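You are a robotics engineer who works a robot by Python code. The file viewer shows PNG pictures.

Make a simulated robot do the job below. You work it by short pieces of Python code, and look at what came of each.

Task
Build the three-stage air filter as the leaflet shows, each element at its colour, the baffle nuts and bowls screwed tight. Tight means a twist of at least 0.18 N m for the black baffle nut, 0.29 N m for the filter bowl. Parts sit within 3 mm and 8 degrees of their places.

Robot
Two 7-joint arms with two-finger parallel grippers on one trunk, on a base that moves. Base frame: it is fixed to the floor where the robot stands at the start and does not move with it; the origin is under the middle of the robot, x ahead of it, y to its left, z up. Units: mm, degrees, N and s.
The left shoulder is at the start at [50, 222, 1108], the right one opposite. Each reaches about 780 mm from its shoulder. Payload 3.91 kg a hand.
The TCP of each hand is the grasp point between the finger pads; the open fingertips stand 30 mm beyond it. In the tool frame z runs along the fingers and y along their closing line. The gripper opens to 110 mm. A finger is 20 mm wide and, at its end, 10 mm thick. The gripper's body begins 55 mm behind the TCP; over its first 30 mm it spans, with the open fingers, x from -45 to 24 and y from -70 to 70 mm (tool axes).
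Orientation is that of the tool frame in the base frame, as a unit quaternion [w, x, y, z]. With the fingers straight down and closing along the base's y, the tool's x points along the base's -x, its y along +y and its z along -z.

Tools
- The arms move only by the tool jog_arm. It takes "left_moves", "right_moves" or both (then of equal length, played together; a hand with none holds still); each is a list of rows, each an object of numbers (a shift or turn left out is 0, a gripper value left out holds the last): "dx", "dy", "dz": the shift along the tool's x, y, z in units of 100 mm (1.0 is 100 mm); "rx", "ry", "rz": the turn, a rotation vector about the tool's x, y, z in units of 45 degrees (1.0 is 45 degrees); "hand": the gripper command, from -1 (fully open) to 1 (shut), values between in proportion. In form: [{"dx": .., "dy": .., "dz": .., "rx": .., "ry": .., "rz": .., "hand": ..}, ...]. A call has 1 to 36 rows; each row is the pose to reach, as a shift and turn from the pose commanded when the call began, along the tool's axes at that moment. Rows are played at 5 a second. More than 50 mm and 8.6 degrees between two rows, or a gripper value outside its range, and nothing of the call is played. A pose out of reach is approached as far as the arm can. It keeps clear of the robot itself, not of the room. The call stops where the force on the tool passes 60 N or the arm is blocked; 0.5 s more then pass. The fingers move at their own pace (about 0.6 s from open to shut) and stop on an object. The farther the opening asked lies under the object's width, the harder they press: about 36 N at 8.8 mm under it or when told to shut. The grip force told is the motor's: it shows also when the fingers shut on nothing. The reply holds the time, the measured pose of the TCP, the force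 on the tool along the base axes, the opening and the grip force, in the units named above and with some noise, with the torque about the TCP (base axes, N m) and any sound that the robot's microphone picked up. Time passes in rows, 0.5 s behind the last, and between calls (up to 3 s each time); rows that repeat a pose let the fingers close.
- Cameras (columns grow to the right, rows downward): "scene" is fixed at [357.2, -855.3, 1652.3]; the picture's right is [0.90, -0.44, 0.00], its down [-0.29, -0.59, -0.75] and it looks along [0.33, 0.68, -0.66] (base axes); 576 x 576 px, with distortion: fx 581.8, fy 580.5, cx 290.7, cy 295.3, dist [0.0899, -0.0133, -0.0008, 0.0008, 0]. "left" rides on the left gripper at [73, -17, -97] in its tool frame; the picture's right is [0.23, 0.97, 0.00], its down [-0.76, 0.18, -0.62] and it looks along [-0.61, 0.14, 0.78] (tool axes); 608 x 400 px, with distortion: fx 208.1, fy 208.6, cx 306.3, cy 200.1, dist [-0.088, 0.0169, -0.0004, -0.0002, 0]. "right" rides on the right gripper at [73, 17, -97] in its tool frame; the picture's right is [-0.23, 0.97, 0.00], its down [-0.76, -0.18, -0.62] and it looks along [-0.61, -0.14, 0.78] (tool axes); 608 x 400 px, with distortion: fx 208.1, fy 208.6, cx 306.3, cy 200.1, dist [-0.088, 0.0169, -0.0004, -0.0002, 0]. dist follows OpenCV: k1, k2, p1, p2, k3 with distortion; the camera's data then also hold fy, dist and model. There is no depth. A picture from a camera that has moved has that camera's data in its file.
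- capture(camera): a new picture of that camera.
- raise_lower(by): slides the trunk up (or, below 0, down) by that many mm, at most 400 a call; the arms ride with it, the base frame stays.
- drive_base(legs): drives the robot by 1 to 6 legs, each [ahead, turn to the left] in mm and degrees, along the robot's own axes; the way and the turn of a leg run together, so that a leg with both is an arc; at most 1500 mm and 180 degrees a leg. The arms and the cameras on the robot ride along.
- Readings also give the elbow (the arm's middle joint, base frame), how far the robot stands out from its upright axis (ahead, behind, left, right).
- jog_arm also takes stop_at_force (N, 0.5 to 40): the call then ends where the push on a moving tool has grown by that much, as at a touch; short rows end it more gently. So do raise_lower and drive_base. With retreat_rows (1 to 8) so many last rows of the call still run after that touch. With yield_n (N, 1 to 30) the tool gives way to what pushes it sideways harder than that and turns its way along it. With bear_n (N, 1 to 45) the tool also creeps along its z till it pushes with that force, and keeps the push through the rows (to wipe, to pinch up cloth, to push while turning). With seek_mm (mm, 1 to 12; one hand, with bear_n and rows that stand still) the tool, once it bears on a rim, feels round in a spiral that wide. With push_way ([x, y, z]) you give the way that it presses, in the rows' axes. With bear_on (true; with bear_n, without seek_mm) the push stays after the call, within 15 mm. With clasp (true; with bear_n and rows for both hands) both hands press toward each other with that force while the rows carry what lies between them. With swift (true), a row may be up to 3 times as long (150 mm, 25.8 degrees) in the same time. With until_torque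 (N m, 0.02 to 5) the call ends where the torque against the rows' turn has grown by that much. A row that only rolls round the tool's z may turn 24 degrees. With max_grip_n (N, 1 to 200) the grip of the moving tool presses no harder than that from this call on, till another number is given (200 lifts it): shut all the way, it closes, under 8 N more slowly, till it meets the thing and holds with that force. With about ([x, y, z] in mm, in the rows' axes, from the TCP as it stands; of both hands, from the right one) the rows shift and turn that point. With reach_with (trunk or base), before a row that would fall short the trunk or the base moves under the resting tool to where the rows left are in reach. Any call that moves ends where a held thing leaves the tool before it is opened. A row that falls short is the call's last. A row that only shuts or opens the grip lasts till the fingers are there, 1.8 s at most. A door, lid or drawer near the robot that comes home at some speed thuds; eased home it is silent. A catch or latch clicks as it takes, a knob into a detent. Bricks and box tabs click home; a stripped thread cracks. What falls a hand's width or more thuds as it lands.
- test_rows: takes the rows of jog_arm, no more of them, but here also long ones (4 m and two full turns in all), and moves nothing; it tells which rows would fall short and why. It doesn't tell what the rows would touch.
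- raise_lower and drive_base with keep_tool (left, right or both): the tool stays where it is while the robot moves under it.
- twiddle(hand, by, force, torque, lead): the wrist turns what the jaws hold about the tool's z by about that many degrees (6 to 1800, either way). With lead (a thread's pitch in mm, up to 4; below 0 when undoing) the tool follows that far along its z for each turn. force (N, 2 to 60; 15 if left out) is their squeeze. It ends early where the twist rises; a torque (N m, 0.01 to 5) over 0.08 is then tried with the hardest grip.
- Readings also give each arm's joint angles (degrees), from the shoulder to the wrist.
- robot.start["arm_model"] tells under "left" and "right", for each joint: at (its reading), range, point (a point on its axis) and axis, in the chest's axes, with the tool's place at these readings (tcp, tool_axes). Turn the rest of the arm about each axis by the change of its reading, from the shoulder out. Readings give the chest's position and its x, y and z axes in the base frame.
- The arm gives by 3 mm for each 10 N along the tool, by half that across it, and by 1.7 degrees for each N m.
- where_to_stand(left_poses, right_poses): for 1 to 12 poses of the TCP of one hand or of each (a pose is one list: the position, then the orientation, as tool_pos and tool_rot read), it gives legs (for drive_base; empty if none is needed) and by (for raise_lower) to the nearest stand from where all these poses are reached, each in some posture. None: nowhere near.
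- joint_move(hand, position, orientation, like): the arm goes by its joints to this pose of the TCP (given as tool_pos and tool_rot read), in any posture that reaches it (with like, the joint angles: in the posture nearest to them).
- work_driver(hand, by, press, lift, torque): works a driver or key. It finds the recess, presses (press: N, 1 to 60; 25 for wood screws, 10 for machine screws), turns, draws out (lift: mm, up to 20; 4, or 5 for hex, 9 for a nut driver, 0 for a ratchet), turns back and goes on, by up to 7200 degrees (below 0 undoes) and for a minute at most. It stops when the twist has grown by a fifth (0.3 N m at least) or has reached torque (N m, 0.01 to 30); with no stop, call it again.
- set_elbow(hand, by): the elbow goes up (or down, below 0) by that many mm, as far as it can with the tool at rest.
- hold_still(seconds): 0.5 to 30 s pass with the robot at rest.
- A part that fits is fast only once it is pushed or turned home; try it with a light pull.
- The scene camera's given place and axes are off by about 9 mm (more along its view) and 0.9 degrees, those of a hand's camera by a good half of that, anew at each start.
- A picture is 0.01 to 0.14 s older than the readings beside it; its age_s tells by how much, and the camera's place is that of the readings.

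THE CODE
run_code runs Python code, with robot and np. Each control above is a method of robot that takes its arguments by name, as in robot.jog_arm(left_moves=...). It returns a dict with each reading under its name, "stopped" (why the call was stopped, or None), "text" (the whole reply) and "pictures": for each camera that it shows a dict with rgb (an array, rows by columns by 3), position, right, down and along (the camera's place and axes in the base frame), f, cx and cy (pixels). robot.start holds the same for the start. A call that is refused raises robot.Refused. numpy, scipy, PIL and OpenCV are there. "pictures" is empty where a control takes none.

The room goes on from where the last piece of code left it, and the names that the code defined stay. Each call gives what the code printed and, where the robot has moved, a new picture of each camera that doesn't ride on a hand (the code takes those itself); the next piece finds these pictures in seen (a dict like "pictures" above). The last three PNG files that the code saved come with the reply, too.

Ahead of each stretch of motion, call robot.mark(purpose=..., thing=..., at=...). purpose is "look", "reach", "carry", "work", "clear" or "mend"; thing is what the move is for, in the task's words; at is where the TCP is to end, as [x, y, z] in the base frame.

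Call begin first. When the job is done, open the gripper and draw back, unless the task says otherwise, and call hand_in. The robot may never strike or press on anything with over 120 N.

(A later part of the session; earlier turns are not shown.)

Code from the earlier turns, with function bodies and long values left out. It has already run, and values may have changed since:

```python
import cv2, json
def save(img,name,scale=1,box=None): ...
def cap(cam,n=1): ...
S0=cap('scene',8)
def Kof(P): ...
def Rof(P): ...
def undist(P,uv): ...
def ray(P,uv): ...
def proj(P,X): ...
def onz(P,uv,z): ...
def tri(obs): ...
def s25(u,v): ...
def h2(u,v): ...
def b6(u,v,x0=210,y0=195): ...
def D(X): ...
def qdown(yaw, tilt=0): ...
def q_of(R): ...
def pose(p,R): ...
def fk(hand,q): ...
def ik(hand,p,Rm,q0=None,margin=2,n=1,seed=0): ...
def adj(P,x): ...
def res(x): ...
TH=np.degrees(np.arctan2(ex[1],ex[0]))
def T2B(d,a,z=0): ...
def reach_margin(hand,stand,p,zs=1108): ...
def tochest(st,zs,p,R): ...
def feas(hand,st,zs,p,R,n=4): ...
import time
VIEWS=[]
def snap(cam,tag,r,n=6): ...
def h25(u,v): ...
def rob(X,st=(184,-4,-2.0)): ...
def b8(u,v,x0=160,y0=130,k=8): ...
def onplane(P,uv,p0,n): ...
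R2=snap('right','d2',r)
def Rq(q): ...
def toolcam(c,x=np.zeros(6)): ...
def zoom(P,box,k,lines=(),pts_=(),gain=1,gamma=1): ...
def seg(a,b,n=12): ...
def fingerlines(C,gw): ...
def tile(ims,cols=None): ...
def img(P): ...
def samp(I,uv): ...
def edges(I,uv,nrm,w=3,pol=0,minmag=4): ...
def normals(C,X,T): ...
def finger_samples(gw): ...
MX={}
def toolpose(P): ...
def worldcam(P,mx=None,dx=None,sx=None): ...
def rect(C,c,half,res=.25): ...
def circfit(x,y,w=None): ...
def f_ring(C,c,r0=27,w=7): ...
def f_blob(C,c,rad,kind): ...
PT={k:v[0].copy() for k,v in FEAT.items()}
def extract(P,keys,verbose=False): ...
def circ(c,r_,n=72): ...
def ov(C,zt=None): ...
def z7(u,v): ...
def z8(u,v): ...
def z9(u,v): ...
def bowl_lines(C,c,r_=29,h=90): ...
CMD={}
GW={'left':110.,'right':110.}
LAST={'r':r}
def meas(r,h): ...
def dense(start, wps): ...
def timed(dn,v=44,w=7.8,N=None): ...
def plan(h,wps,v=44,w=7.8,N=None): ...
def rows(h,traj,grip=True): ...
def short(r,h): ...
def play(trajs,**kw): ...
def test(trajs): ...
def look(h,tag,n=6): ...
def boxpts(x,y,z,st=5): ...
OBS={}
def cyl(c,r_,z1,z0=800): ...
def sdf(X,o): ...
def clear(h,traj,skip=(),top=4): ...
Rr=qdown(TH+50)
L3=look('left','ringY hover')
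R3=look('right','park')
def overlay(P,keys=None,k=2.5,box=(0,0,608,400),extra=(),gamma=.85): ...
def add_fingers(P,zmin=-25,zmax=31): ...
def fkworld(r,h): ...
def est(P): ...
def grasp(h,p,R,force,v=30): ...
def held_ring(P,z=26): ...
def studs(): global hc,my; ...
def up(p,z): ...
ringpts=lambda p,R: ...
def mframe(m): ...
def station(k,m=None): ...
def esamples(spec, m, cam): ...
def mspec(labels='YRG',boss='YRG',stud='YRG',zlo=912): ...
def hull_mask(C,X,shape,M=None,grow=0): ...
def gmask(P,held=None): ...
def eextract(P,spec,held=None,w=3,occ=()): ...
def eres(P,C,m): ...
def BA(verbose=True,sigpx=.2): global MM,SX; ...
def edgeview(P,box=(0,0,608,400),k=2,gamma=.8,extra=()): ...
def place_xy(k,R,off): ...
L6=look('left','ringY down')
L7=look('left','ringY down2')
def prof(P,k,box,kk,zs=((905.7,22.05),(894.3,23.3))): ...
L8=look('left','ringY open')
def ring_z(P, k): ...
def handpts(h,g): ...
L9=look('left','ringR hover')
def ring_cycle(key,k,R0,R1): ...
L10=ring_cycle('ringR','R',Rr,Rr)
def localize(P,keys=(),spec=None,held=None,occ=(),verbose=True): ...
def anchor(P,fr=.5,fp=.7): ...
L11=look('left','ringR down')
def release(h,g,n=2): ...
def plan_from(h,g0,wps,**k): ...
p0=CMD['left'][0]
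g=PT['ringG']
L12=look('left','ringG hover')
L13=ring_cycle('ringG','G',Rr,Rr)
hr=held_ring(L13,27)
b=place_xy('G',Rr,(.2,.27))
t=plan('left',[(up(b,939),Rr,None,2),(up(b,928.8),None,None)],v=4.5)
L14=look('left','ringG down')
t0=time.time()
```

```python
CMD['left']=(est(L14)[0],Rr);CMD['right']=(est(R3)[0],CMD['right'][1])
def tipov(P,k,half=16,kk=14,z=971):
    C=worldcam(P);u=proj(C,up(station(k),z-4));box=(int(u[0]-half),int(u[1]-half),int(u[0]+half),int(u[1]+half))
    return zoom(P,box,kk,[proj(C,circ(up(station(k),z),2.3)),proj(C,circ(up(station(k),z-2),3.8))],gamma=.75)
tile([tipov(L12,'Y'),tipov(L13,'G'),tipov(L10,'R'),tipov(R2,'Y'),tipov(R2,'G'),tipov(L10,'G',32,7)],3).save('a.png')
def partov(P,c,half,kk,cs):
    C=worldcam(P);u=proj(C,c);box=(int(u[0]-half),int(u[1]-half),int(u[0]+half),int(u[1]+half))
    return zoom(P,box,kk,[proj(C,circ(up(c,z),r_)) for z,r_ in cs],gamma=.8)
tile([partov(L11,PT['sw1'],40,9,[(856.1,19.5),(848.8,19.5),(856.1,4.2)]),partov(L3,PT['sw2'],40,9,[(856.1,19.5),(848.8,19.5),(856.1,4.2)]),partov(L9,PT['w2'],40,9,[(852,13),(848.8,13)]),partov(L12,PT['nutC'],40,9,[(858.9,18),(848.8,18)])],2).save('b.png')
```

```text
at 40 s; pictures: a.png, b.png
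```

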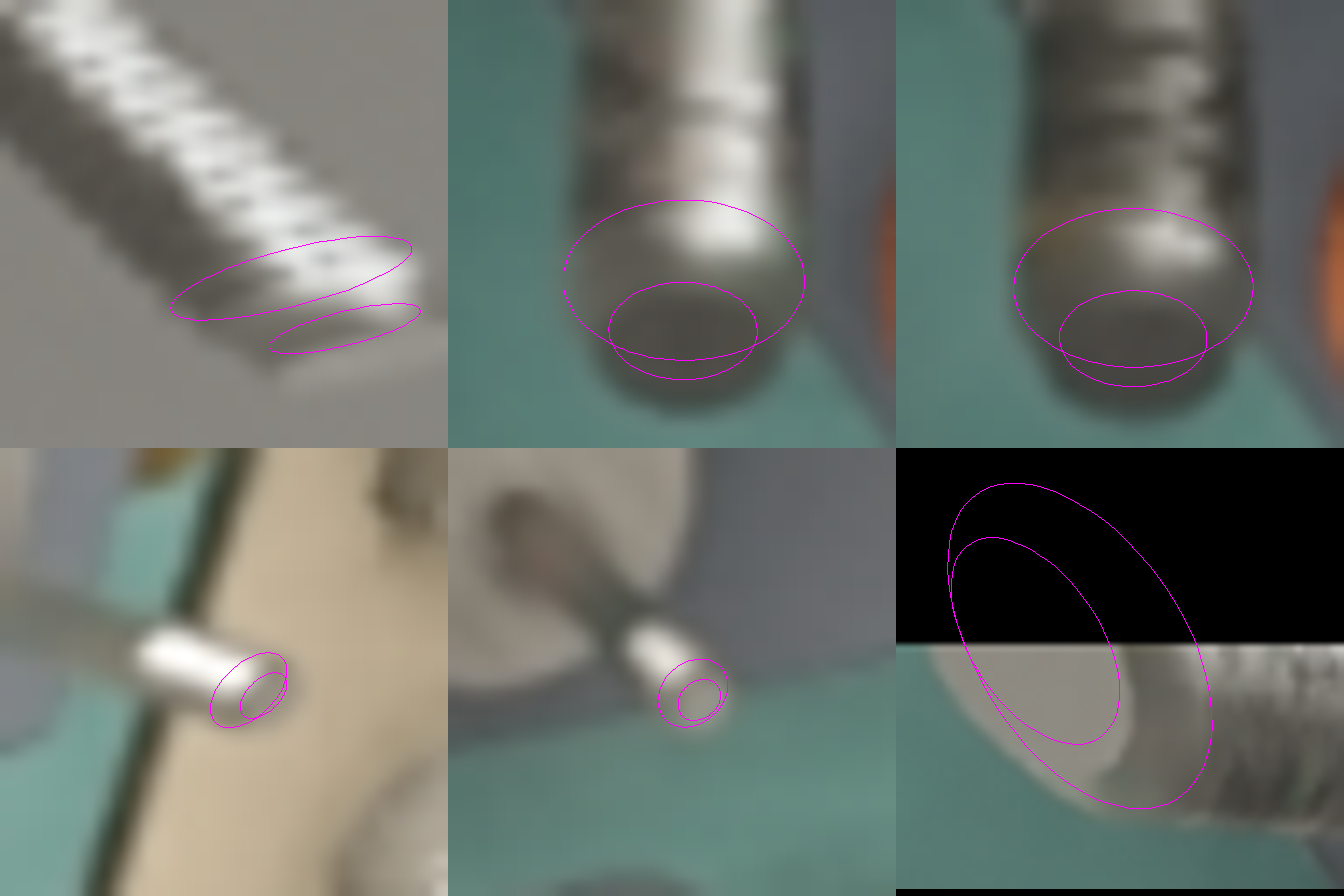

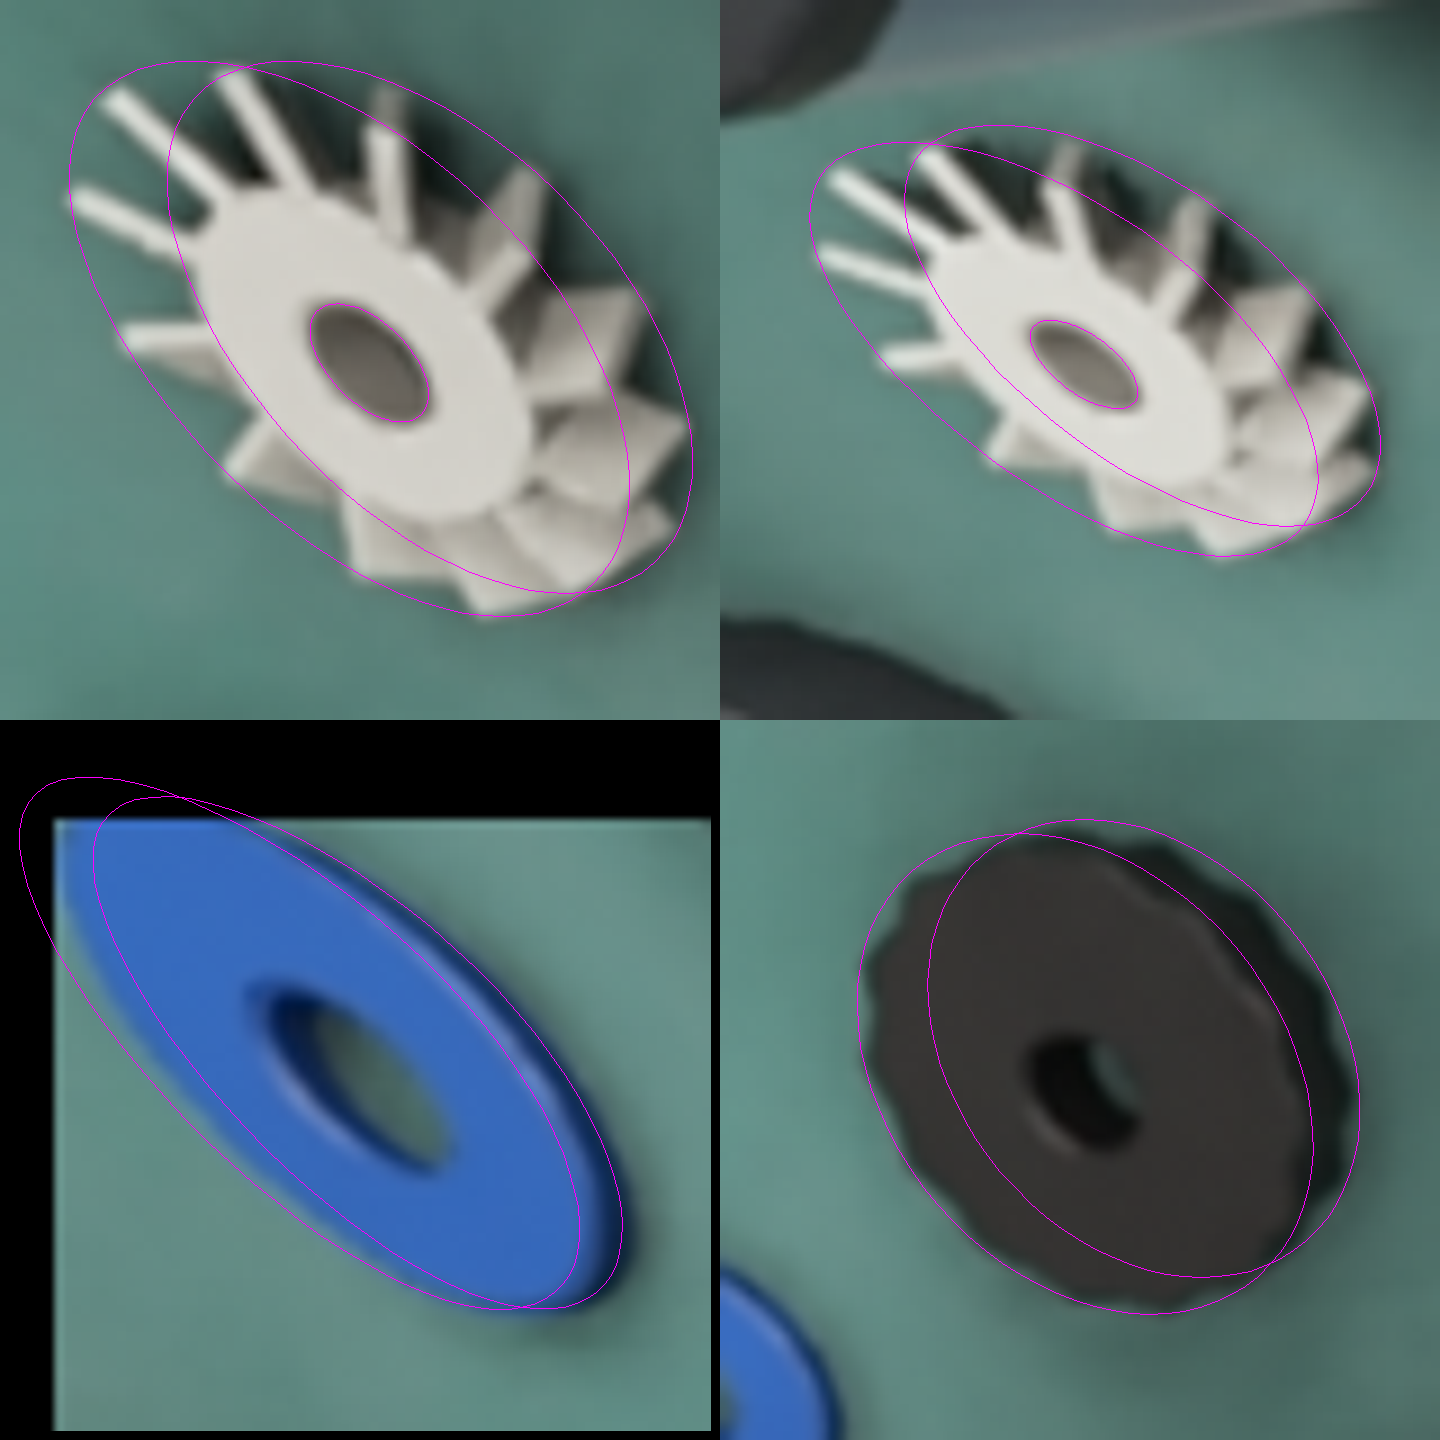

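```python
ZT=848.8;ZTIP=972.;ZB=906.5
for k in'YRG':OBS['stud'+k]=cyl(PT['b'+k],4,ZTIP);OBS['boss'+k]=cyl(PT['b'+k],24,ZB)
p0=CMD['left'][0];g=PT['sw1']
t=release('left',64,1)+plan_from('left',64,[(up(p0,1030),None,None,26),(up(g,1030),None,56,70),(up(g,922),None,None)],v=40)
clear('left',t[3:],top=6);clear('left',[(up(g,882),Rr,56)],skip=('sw1',))
robot.mark(purpose='reach',thing='first swirl disc',at=[764,-161,882])
r=play({'left':t})
L15=look('left','sw1 hover');localize(L15,['sw1','w3','h2'],mspec());edgeview(L15).save('l.png');print(ring_z(L15,'G'))
```

```text
clear: studG/fingers 27, sw1/fingers 35, mani/fingers 41, studG/body 43, nutC/fingers 44, plate/fingers 46
clear: plate/fingers 31, nutC/fingers 32, mani/fingers 37, bossG/body 38
left t 43.4 pos [ 763.7 -157.5  920.5] err [-0.39  3.16 -1.5 ] [-0.    0.   -0.03] F [0.2, 0.1, 0.4] M [-0.03, -0.01, 0.0] w 55.5 0.0 q [ 111    4 -115   87  -67   70  -54] chest [357.9, -34.1, 1107.2] stopped None
  >> left joints allow a turn about the tool's z of: [120.0, -250.0] | stops so far: 1
miss sw1 hover sw1
miss sw1 hover sw1
miss sw1 hover sw1
loc sw1 hover [-0.25 -1.02  0.11 -0.02  0.03  0.11] sd [0.13 0.12 0.12] pts [ 0.1  0.1 -0.1  0.5] est [ 763.94 -158.78  921.02] cmd [ 764.09 -160.66  922.  ]
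   edges [(18, 0.41), (14, 0.14), (56, 0.16), (48, 0.08)]
[897.95 897.75 898.15 898.55 898.75 898.6  898.7  898.8  898.85 898.75 898.65]
at 44 s; pictures: scene, l.png
```

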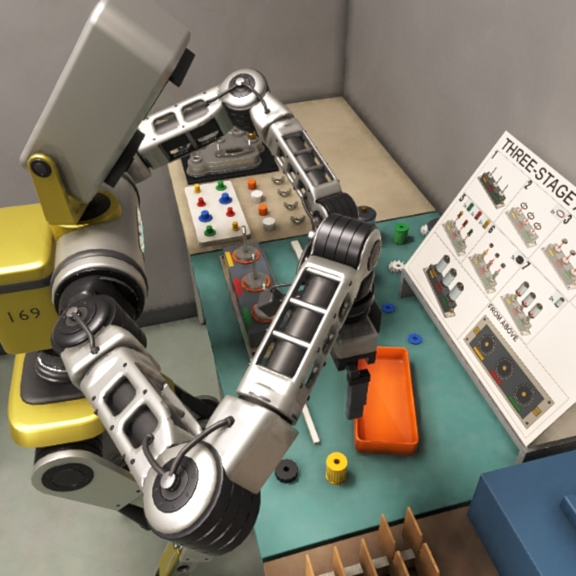

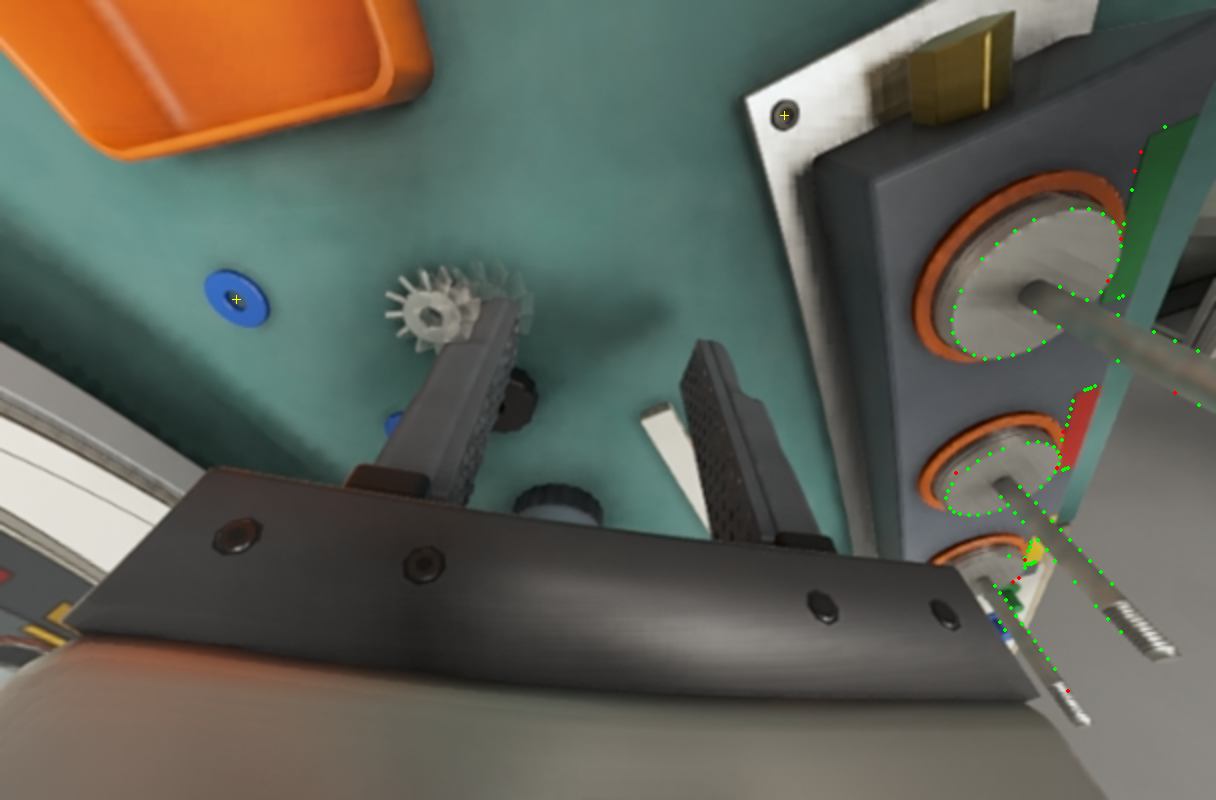

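```python
L16=look('left','sw1 moved');localize(L16,['w3','h2'],mspec());edgeview(L16).save('l.png')
R4=look('right','park2');overlay(R4,k=2).save('r.png')
print(LAST['r']['text'])
```

```text
loc sw1 moved [-0.26 -1.03  0.14 -0.03  0.03  0.11] sd [0.13 0.12 0.12] pts [ 0.1  0.1 -0.1  0.5] est [ 763.94 -158.79  921.05] cmd [ 764.09 -160.66  922.  ]
   edges [(18, 0.35), (14, 0.15), (55, 0.17), (48, 0.09)]
t: 43.4
left_tool_pos: [763.7, -157.5, 920.5]
left_tool_rot: [0.0, -0.338, 0.941, 0.0]
left_force: [0.2, 0.1, 0.4]
left_moment: [-0.03, -0.01, 0.0]
left_grip_width: 55.5
left_grip_force: 0.0
left_joint angles: [110.6, 4.1, -114.6, 87.3, -66.9, 69.5, -53.5]
left_elbow: [728.4, 111.5, 1204.6]
right_tool_pos: [623.6, -417.8, 1079.2]
right_tool_rot: [-0.001, 0.09, 0.996, 0.001]
right_force: [0.1, -0.4, 1.0]
right_moment: [0.02, -0.01, -0.01]
right_grip_width: 109.8
right_grip_force: 0.1
right_joint angles: [111.0, 71.8, -80.7, 115.0, -70.3, 113.3, -134.2]
right_elbow: [400.0, -553.4, 1150.8]
left joints allow a turn about the tool's z of: [120.0, -250.0]
trunk travel left (down, up): [-350.0, 132.0]
robot x, y, heading: [356.3, -37.7, -12.5]
stands out: [482.0, 293.0, 293.0, 563.0]
chest position: [357.9, -34.1, 1107.2]
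chest axes: [[0.9766, -0.2149, 0.0], [0.2149, 0.9766, 0.0], [0.0, 0.0, 1.0]]
stops so far: 1
at 44 s; pictures: l.png, r.png
```

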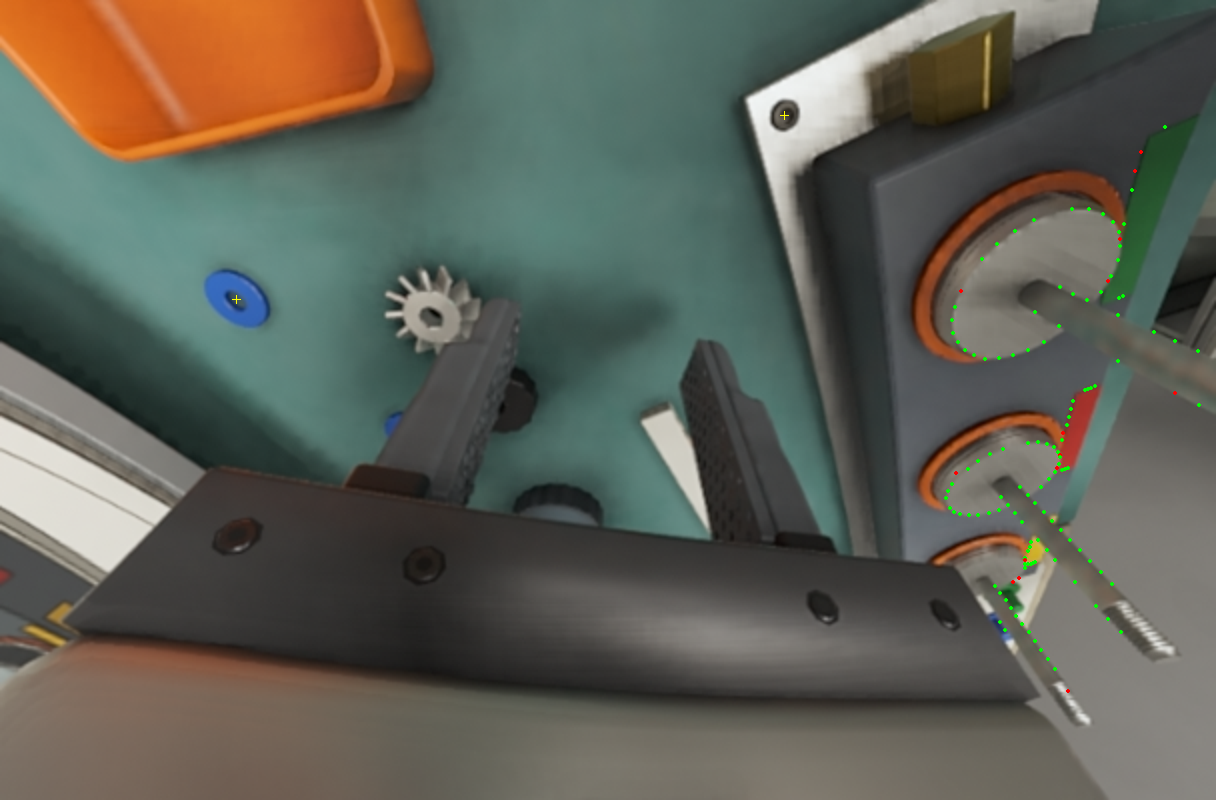

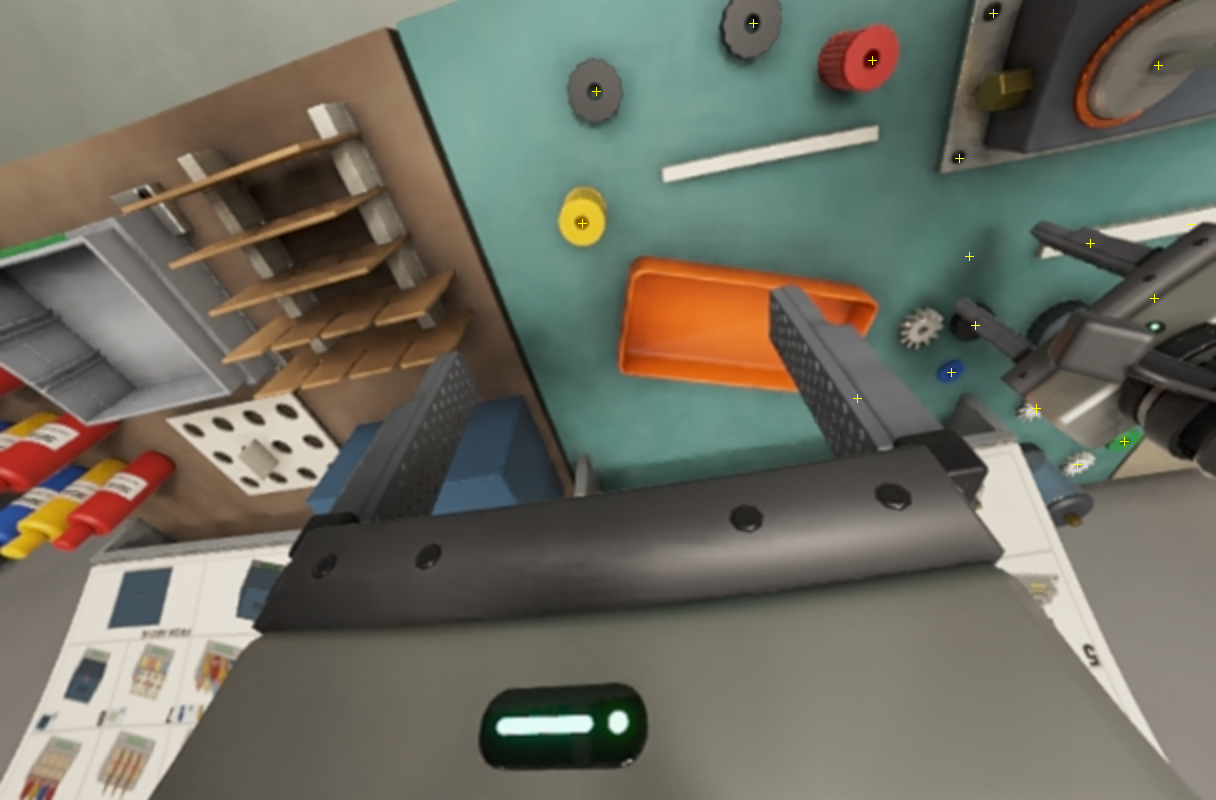

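```python
localize(R4,['red','yel','nutA','nutB','h1','h2'])
X,e=tri([(worldcam(L16),h2(432,316)),(worldcam(R4),h2(922,327))]);print(X,e,D(X))
for P in(L16,R4):print(f_blob(worldcam(P),up(X,856.1),9,'dark'))
old_sw1=PT['sw1'].copy();PT['sw1']=f_blob(worldcam(L16),up(X,856.1),9,'dark')[0];OBS['sw1']=cyl(PT['sw1'],20,856.1)
for P in VIEWS+[S0]:
    if 'obs' in P:P['obs'].pop('sw1',None)
# tray rim
wR4=worldcam(R4);wS=worldcam(S0)
TR=[]
for a,b in[((885,868),(878,305)),((1015,872),(852,385)),((1045,1105),(620,372)),((890,1100),(637,259))]:
    X,e=tri([(wS,s25(*a)),(wR4,h2(*b))]);print(X,e);TR.append(X)
TR=np.array(TR)
_sdf0=sdf
def sdf(X,o):
    if o[0]=='poly':
        Pn=o[1];cn=Pn.mean(0);q=[]
        for a,b in zip(Pn,np.roll(Pn,-1,0)):
            n=np.array([b[1]-a[1],a[0]-b[0]]);n/=np.linalg.norm(n);n*=np.sign((a-cn)@n);q.append((X[:,:2]-a)@n-o[3])
        q=np.stack(q+[X[:,2]-o[2]],1);return np.minimum(q.max(1),0)+np.linalg.norm(np.maximum(q,0),axis=1)
    return _sdf0(X,o)
OBS['tray']=('poly',np.array([onz(wS,s25(*a),886)[:2] for a in[(885,868),(1015,872),(1045,1105),(890,1100)]]),888,3);print(OBS['tray'])
for yaw in(50,70,90,110):
    print(yaw,end=' ');clear('left',[(up(PT['sw1'],882),qdown(TH+yaw),54)],skip=('sw1',))
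```

```text
loc park2 [ 0.83  0.41  0.24  0.05 -0.03 -0.02] sd [0.41 0.4  0.51] pts [-0.2 -0.1 -0.4 -0.1  1.3  0.7 -0.2 -0.4  0.3 -0.1 -0.2  0.4] est [ 624.22 -418.36 1079.31] cmd [ 624.46 -418.36 1079.49]
[ 822.21 -196.6   856.73] [1.3, 1.3] depth 294 along -334
(array([ 824.51, -196.69,  856.1 ]), np.float32(4.2668443), np.float32(132.94012), 1)
(array([ 824.39, -195.52,  856.1 ]), np.float32(4.166468), np.float32(88.61693), 1)
[ 760.01 -250.47  885.87] [1.2, 1.2]
[ 867.08 -262.76  847.45] [5.1, 5.1]
[ 745.78 -461.67  882.83] [0.8, 0.8]
[ 663.71 -414.02  876.54] [3.1, 3.1]
('poly', array([[ 758.76, -251.66],
       [ 838.16, -295.82],
       [ 745.09, -462.93],
       [ 663.29, -418.93]]), 888, 3)
50 clear: nutC/fingers 8, leaf/body 36, tray/fingers 52, tray/body 56
70 clear: nutC/fingers 18, leaf/body 30, leaf/fingers 56, tray/fingers 66
90 clear: nutC/fingers 24, leaf/body 35, tray/fingers 54, leaf/fingers 57
110 clear: nutC/fingers 14, leaf/body 30, leaf/cam 41, tray/fingers 42
at 44 s; pictures: none, as the robot has not moved
```

```python
anchor(L16)
Rs=qdown(TH+70)
t=plan('left',[(up(PT['sw1'],915),Rs,54)],v=36);clear('left',t)
robot.mark(purpose='reach',thing='first swirl disc, at its new place',at=[824,-197,882])
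r=play({'left':t})
L17=look('left','sw1 hover2');localize(L17,['sw1'],mspec());edgeview(L17).save('l.png');print(f_blob(worldcam(L17),PT['sw1'],9,'dark'))
```

```text
anchor [-0.16  1.86 -0.95] [-0.12 -0.    0.15]
clear: sw1/fingers 27, nutC/fingers 30, leaf/body 44, mani/fingers 47
left t 45.5 pos [ 825.3 -197.4  915.2] err [ 0.79 -0.71  0.2 ] [-0.11  0.2   0.05] F [0.7, 0.4, -0.1] M [0.04, -0.02, -0.02] w 56.2 0.0 q [ 105   -5 -116   62  -63   74  -48] chest [357.9, -34.0, 1107.2] stopped None
  >> left joints allow a turn about the tool's z of: [120.0, -230.0] | stops so far: 1
loc sw1 hover2 [-0.   -0.18  0.3   0.07  0.03  0.01] sd [0.23 0.25 0.33] pts [0.2 0.4] est [ 825.77 -197.02  915.66] cmd [ 824.51 -196.69  915.  ]
   edges [(7, 0.08), (6, 0.23), (41, 0.13), (34, 0.11)]
(array([ 824.53, -196.82,  856.1 ]), np.float32(4.374634), np.float32(157.96718), 1)
at 45 s; pictures: scene, l.png
```

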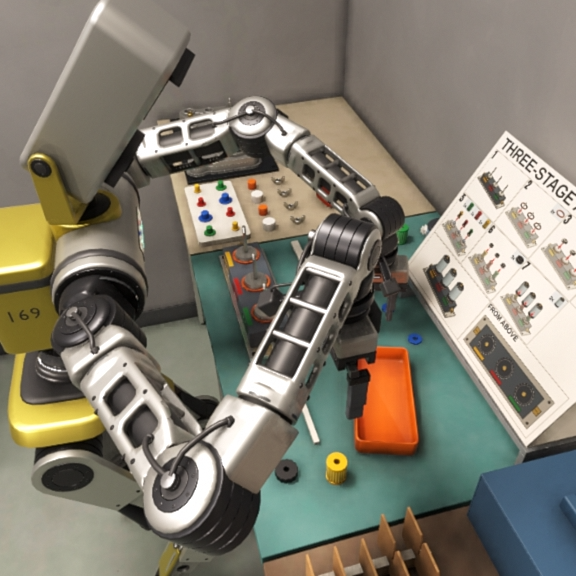

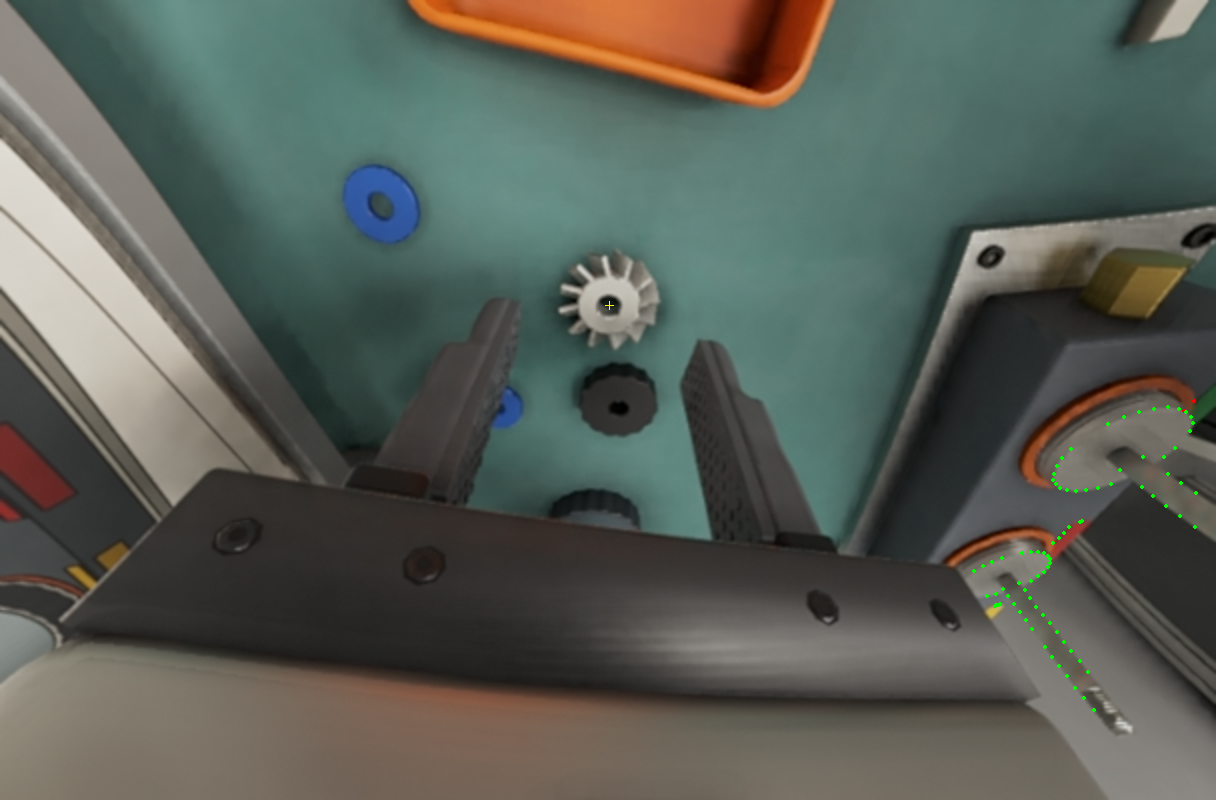

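```python
localize(L17,['sw1','w3','h2','nutC'],mspec());anchor(L17)
g=f_blob(worldcam(L17),PT['sw1'],9,'dark')[0]
r=grasp('left',up(g,882.3),Rs,12,v=20)
L18=look('left','sw1 grip');localize(L18,['w3','h2'],mspec());edgeview(L18).save('l.png')
def tcam(P):
    C=toolcam(P['cam'],MX[P['cam']]);C['f32']=P['f32'];C['rgb']=P['rgb'];return C
def f_circle(C,c,r0,w=2.5,pol=0,I=None,ang=None,mask=None,fixr=False):
    c=np.array(c,float);I=img(C) if I is None else I
    th=np.radians(np.arange(0,360,6) if ang is None else ang)
    for itn in range(3):
        X=np.c_[c[0]+r0*np.cos(th),c[1]+r0*np.sin(th),np.full(len(th),c[2])];a,n=normals(C,X,np.c_[-np.sin(th),np.cos(th),0*th])
        n*=np.sign(((a-proj(C,c))*n).sum(1))[:,None]
        e,ok,_=edges(I,a,n,w=w,pol=pol,minmag=5)
        if mask is not None:ai=np.round(a).astype(int);ok&=mask[ai[:,1],ai[:,0]]==0
        Y=onz(C,e[ok],c[2]);p,r1,sd,fr=circfit(Y[:,0]-c[0],Y[:,1]-c[1]);c[:2]+=p;r0=r1
    return c,round(float(r0),2),round(float(sd),2),int(ok.sum()*fr)
zt=est(L18)[0][2]-856.1;print('tool z of top',zt)
C=tcam(L18);print(f_circle(C,[0,0,zt],4.4,pol=1),f_circle(C,[0,0,zt],11,pol=-1),f_blob(C,[0,0,zt],9,'dark'))
zoom(L18,(255,130,355,215),12,[proj(C,circ([0,0,zt],rr)) for rr in(4.4,11,19.5)],gamma=.8).save('a.png')
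```

```text
loc sw1 hover2 [ 0.02 -0.13  0.37  0.06  0.01  0.03] sd [0.18 0.14 0.2 ] pts [ 0.4  0.  -0.4  0.2 -0.3  0.1  0.9 -0. ] est [ 825.8  -196.96  915.73] cmd [ 824.51 -196.69  915.  ]
   edges [(7, 0.09), (6, 0.24), (41, 0.12), (34, 0.12)]
anchor [ 1.29 -0.27  0.73] [-0.06  0.12  0.07]
left t 48.1 pos [ 825.4 -197.4  883.9] err [ 0.81 -0.67  1.6 ] [ 0.26  0.01 -0.05] F [-0.4, -0.7, -0.6] M [-0.02, -0.02, -0.01] w 36.9 10.3 q [ 101   -6 -117   62  -66   72  -47] chest [357.9, -34.1, 1107.2] stopped None
  >> left joints allow a turn about the tool's z of: [120.0, -230.0] | stops so far: 1
loc sw1 grip [-0.18 -0.61 -0.95  0.03  0.01  0.03] sd [0.19 0.14 0.18] pts [ 0.  -0.1 -0.1 -0. ] est [ 825.21 -197.99  883.19] cmd [ 824.59 -196.73  882.3 ]
   edges [(6, 0.27), (3, 0.09), (31, 0.16), (14, 0.07)]
tool z of top 27.09459876087567
(array([-1.06,  0.25, 27.09]), 4.53, 0.19, 60) (array([-1.05,  0.3 , 27.09]), 11.86, 0.2, 46) (array([-0.77,  0.61, 27.09]), np.float32(4.0625525), np.float32(117.073685), 1)
at 48 s; pictures: scene, l.png, a.png
```

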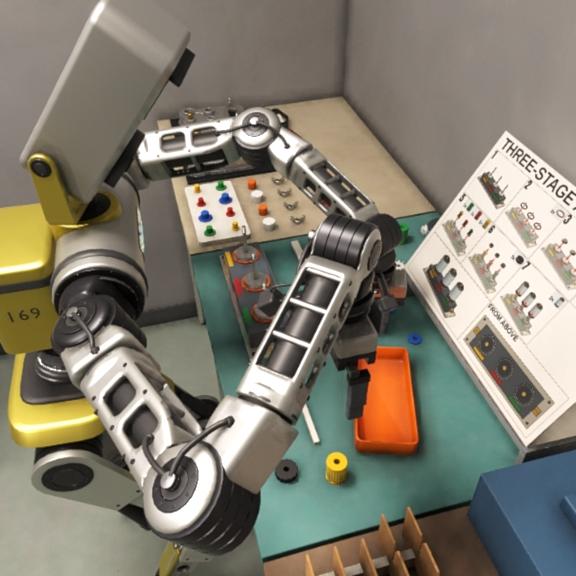

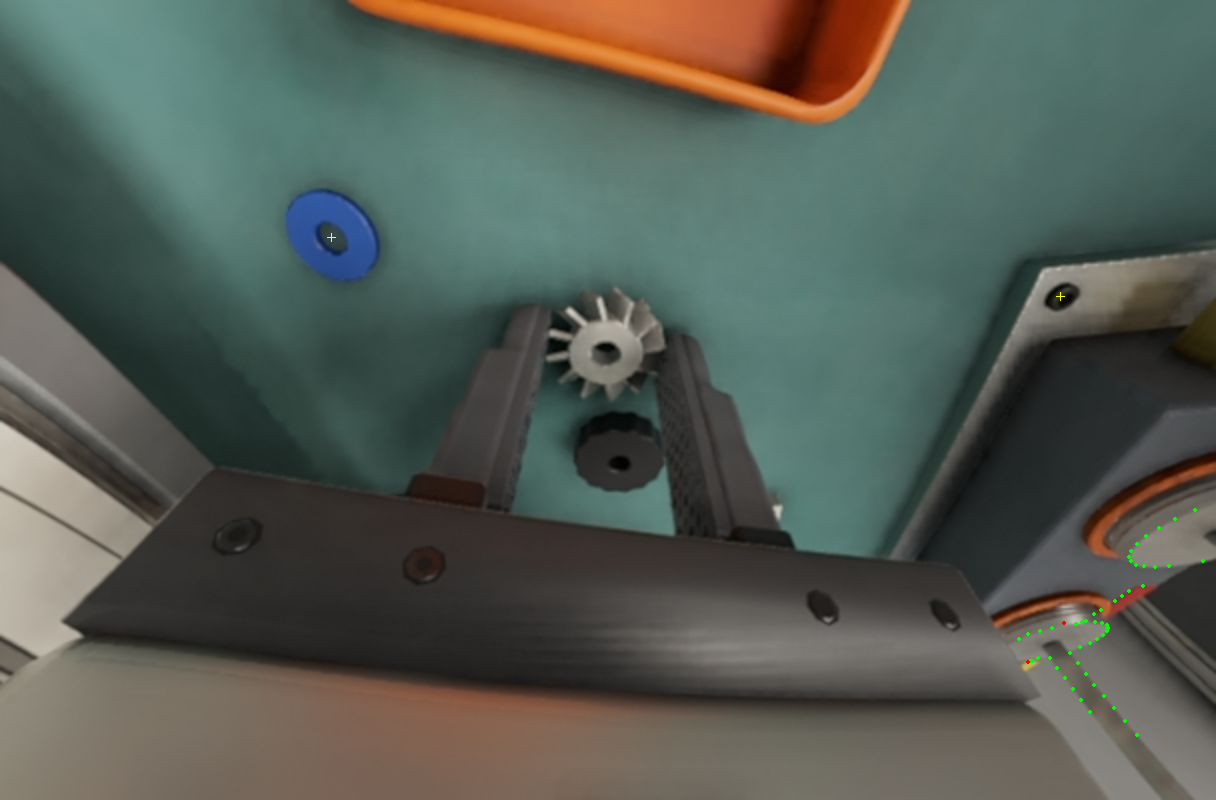

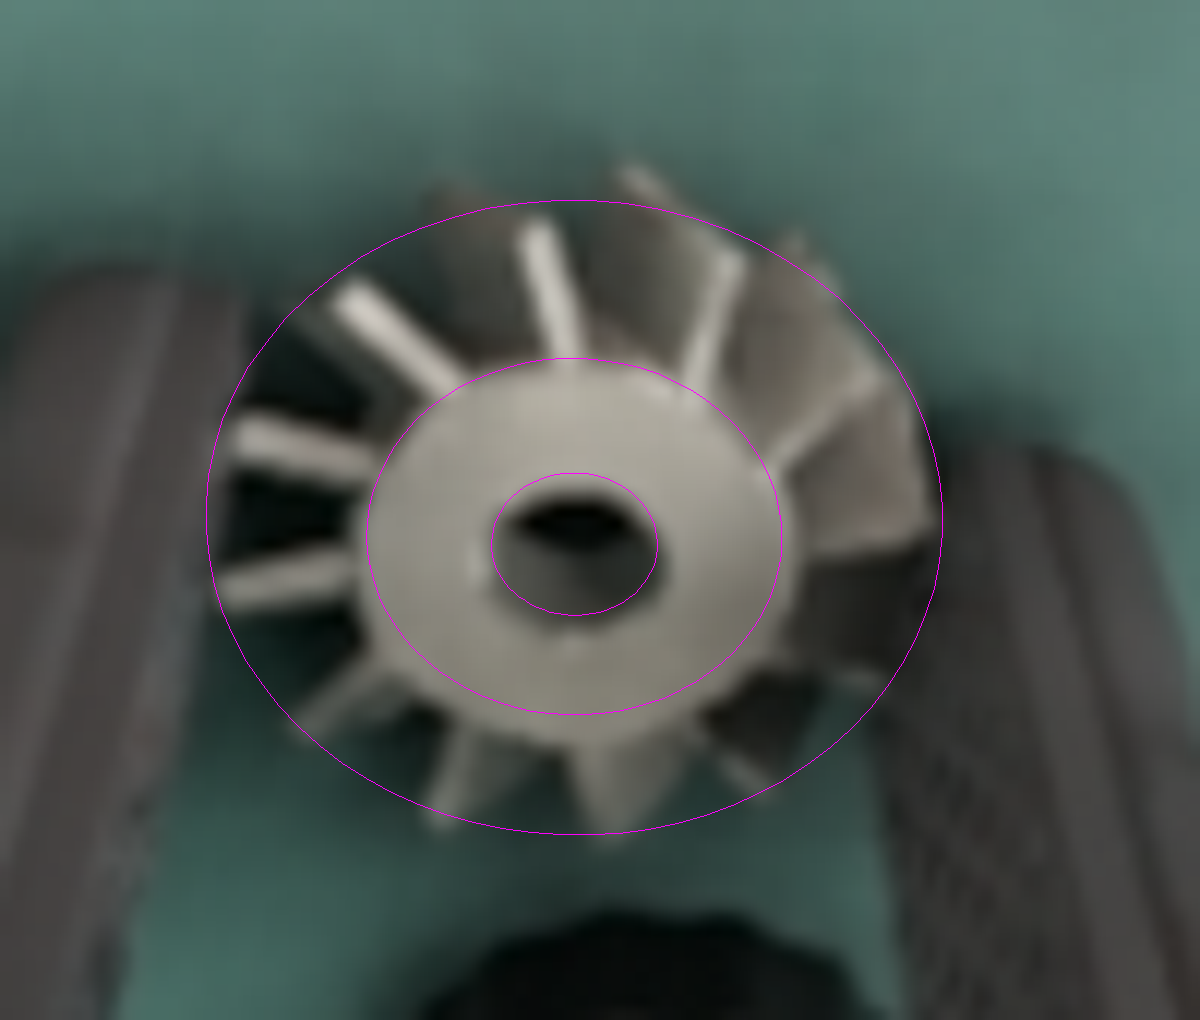

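```python
anchor(L18);OBS.pop('sw1')
def cylpts(r_,z0,z1,c=(0,0)):return np.vstack([circ([c[0],c[1],z],rr,24) for z in(z0,z1) for rr in(r_,r_/2,.1)])
def clear_held(traj,X,skip=(),top=3):
    out={k:min(sdf(p+R.apply(X),o).min() for p,R,g in traj) for k,o in OBS.items() if not any(k.startswith(s_) for s_ in skip)}
    print('held clear:',', '.join('%s %.0f'%kv for kv in sorted(out.items(),key=lambda t:t[1])[:top]))
def carry_path(h,b,zh,R1,zup=None,frac=.3,v=40,over=14):
    p0=CMD[h][0];zt=zh+over
    return plan(h,[(up(p0,zup or p0[2]+70),None,None,30),(up((1-frac)*p0+frac*b,zt),None,None,45),(up(b,zt),R1,None,30),(up(b,zh),None,None)],v=v)
Rp=qdown(TH+45);off=np.array([-1.06,.25]);HELD=cylpts(19.5,27,34.5,off)
b=place_xy('R',Rp,off);t=carry_path('left',b,1013,Rp)
clear('left',[(p,R,37) for p,R,g in t[1:]]);clear_held(t[1:],HELD)
robot.mark(purpose='carry',thing='first swirl disc onto the red stud',at=[669,-20,942])
r=play({'left':t})
L19=look('left','sw1 over');localize(L19,['w2','nutC'],mspec(),HELD);edgeview(L19).save('l.png')
C=tcam(L19);print(f_circle(C,[*off,27.1],4.5,pol=1),f_circle(C,[*off,27.1],11.9,pol=-1),b)
```

```text
anchor [ 0.62 -1.25  0.89] [ 0.17 -0.05  0.04]
clear: studR/fingers 17, nutC/fingers 35, leaf/body 46, studG/fingers 59
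held clear: studR 6, nutC 29, studG 54
left t 50.9 pos [ 666.9  -18.8 1013.3] err [-1.42  2.49  0.3 ] [-0.11 -0.03 -0.1 ] F [-0.3, -0.1, -0.9] M [-0.03, -0.02, 0.0] w 36.9 10.1 q [ 128   31 -108  126  -61   75  -47] chest [357.9, -36.6, 1108.7] stopped None
  >> left joints allow a turn about the tool's z of: [130.0, -260.0] | stops so far: 1
Traceback (most recent call last):
  File "code45", line 15, in <module>
    L19=look('left','sw1 over');localize(L19,['w2','nutC'],mspec(),HELD);edgeview(L19).save('l.png')
                                ~~~~~~~~^^^^^^^^^^^^^^^^^^^^^^^^^^^^^^^^
  File "code35", line 5, in localize
    if spec is not None:eextract(P,spec,held,w,occ)
                        ~~~~~~~~^^^^^^^^^^^^^^^^^^^
  File "code28", line 46, in eextract
    M=gmask(P,held);ai=np.clip(np.round(a).astype(int),0,[Wd-1,H-1]);ok&=M[ai[:,1],ai[:,0]]==0
  File "code28", line 38, in gmask
    if held=='ring':
       ^^^^^^^^^^^^
ValueError: The truth value of an array with more than one element is ambiguous. Use a.any() or a.all()
at 51 s; pictures: scene
```

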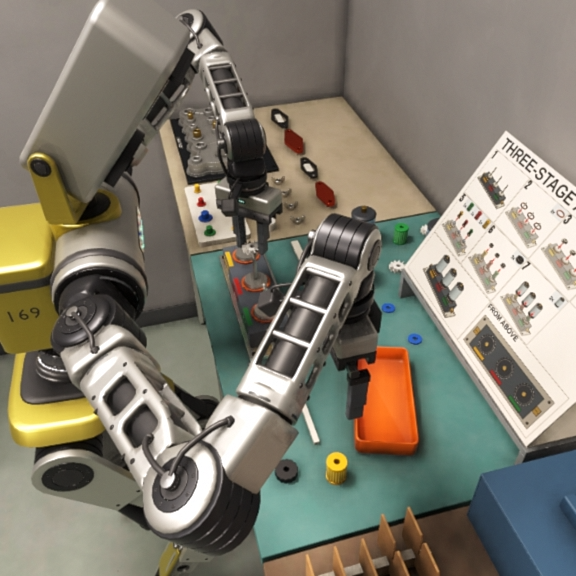

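```python
_gm=gmask
def gmask(P,held=None):
    if held is None or isinstance(held,str):return _gm(P,held)
    M=hull_mask(toolcam(P['cam'],MX[P['cam']]),held,(400,608));return _gm(P,None)|cv2.dilate(M,np.ones((7,7),np.uint8))
localize(L19,['w2','nutC'],mspec(),HELD);edgeview(L19).save('l.png')
C=tcam(L19);print(f_circle(C,[*off,27.1],4.5,pol=1),f_circle(C,[*off,27.1],11.9,pol=-1),b)
```

```text
loc sw1 over [-0.79 -0.9   0.03  0.08  0.02 -0.02] sd [0.14 0.18 0.28] pts [ 0.1  0.1  0.1 -0.2] est [ 666.77  -20.24 1013.07] cmd [ 668.32  -21.29 1013.  ]
   edges [(22, 0.08), (20, 0.08), (43, 0.14), (34, 0.34)]
(array([-1.09,  0.04, 27.1 ]), 4.61, 0.07, 36) (array([-0.89,  0.17, 27.1 ]), 11.77, 0.22, 53) [668.32 -21.29   0.  ]
at 51 s; pictures: l.png
```

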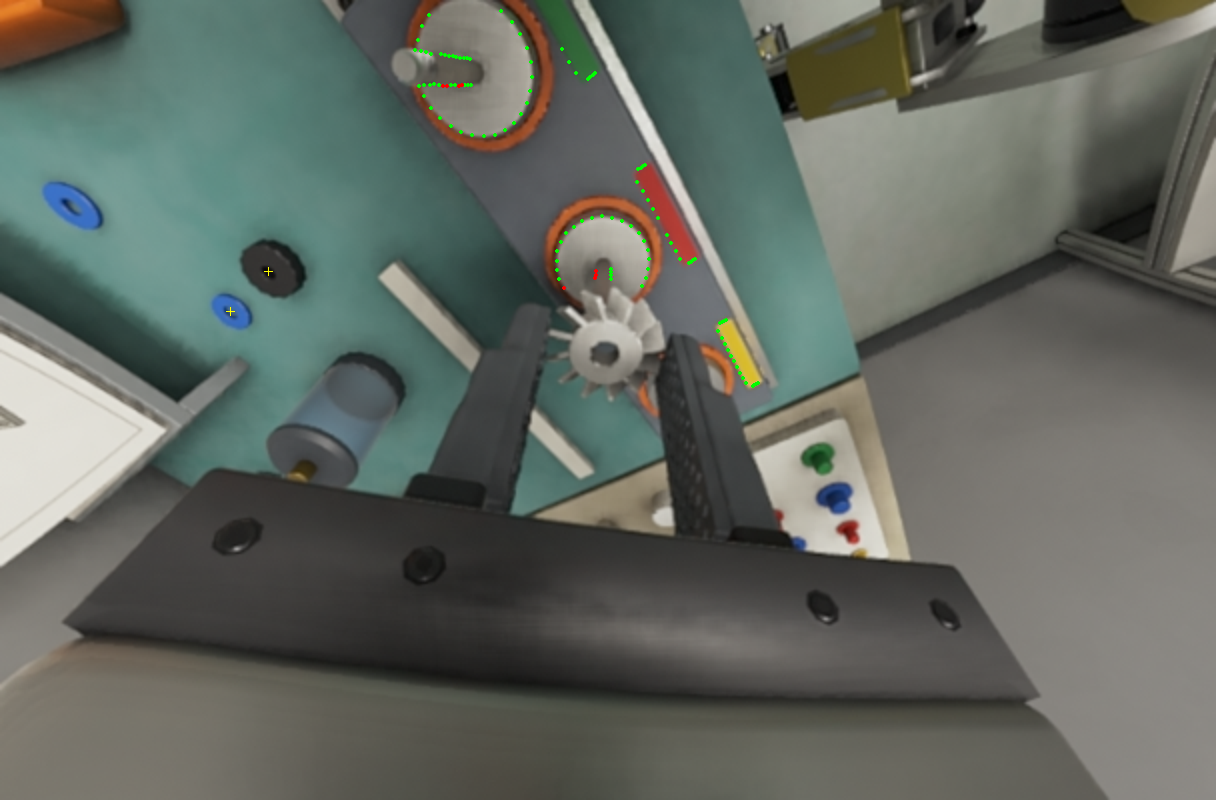

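```python
def insert_path(h,b,R,z_tip,z_end,v0=2.2):
    # b: TCP xy; z_tip: TCP height at which the part meets the stud's tip
    p0,R0=CMD[h];g=GW[h];zs=[p0[2]-.4*(p0[2]-z_tip-2.5)]*1+[z_tip+2.5]
    t=[(up(b,z),R,g) for z in zs];z=z_tip+2.5
    while z>z_tip-4:z-=v0;t.append((up(b,z),R,g))
    n=max(1,int(np.ceil((z-z_end-3)/4.9)))
    t+=[(up(b,zz),R,g) for zz in np.linspace(z,z_end+3,n+1)[1:]]+[(up(b,z_end+1),R,g),(up(b,z_end),R,g)]
    return t
anchor(L19,fp=.8);off=np.array([-1.0,.17]);b=place_xy('R',Rp,off)
t=insert_path('left',b,Rp,ZTIP+34.4,941.3)
r=play({'left':t},stop_at_force=5)
L20=look('left','sw1 down');localize(L20,['w2','nutC'],mspec(boss='YG'),HELD);edgeview(L20,(100,0,460,270),4).save('a.png')
```

```text
anchor [-1.55  1.05  0.07] [-0.02 -0.06 -0.12]
left t 53.1 pos [668.6 -20.8 993. ] err [ 0.28  0.39 51.7 ] [-0.11 -0.03 -0.1 ] F [-0.7, 0.0, -0.6] M [0.01, 0.01, 0.02] w 36.9 9.8 q [ 126   31 -109  127  -64   73  -46] chest [358.1, -36.6, 1108.7] stopped stopped in row 9 (left hand): the force on the tool changed by as much as was asked; the commanded pose now lies on the row's line, as far along as the tool got
  >> left joints allow a turn about the tool's z of: [130.0, -260.0] | stops so far: 1 | stopped in row 9 (left hand): the force on the tool changed by as much as was asked; the commanded pose now lies on the row's line, as far along as the tool got
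loc sw1 down [-0.26 -0.61  0.73  0.11  0.02 -0.02] sd [0.13 0.17 0.27] pts [ 0.  -0.3  0.3  0.2] est [668.79 -21.23 993.55] cmd [668.6 -20.8 993. ]
   edges [(22, 0.08), (20, 0.18), (20, 0.11), (13, 0.22)]
at 53 s; pictures: scene, a.png
```

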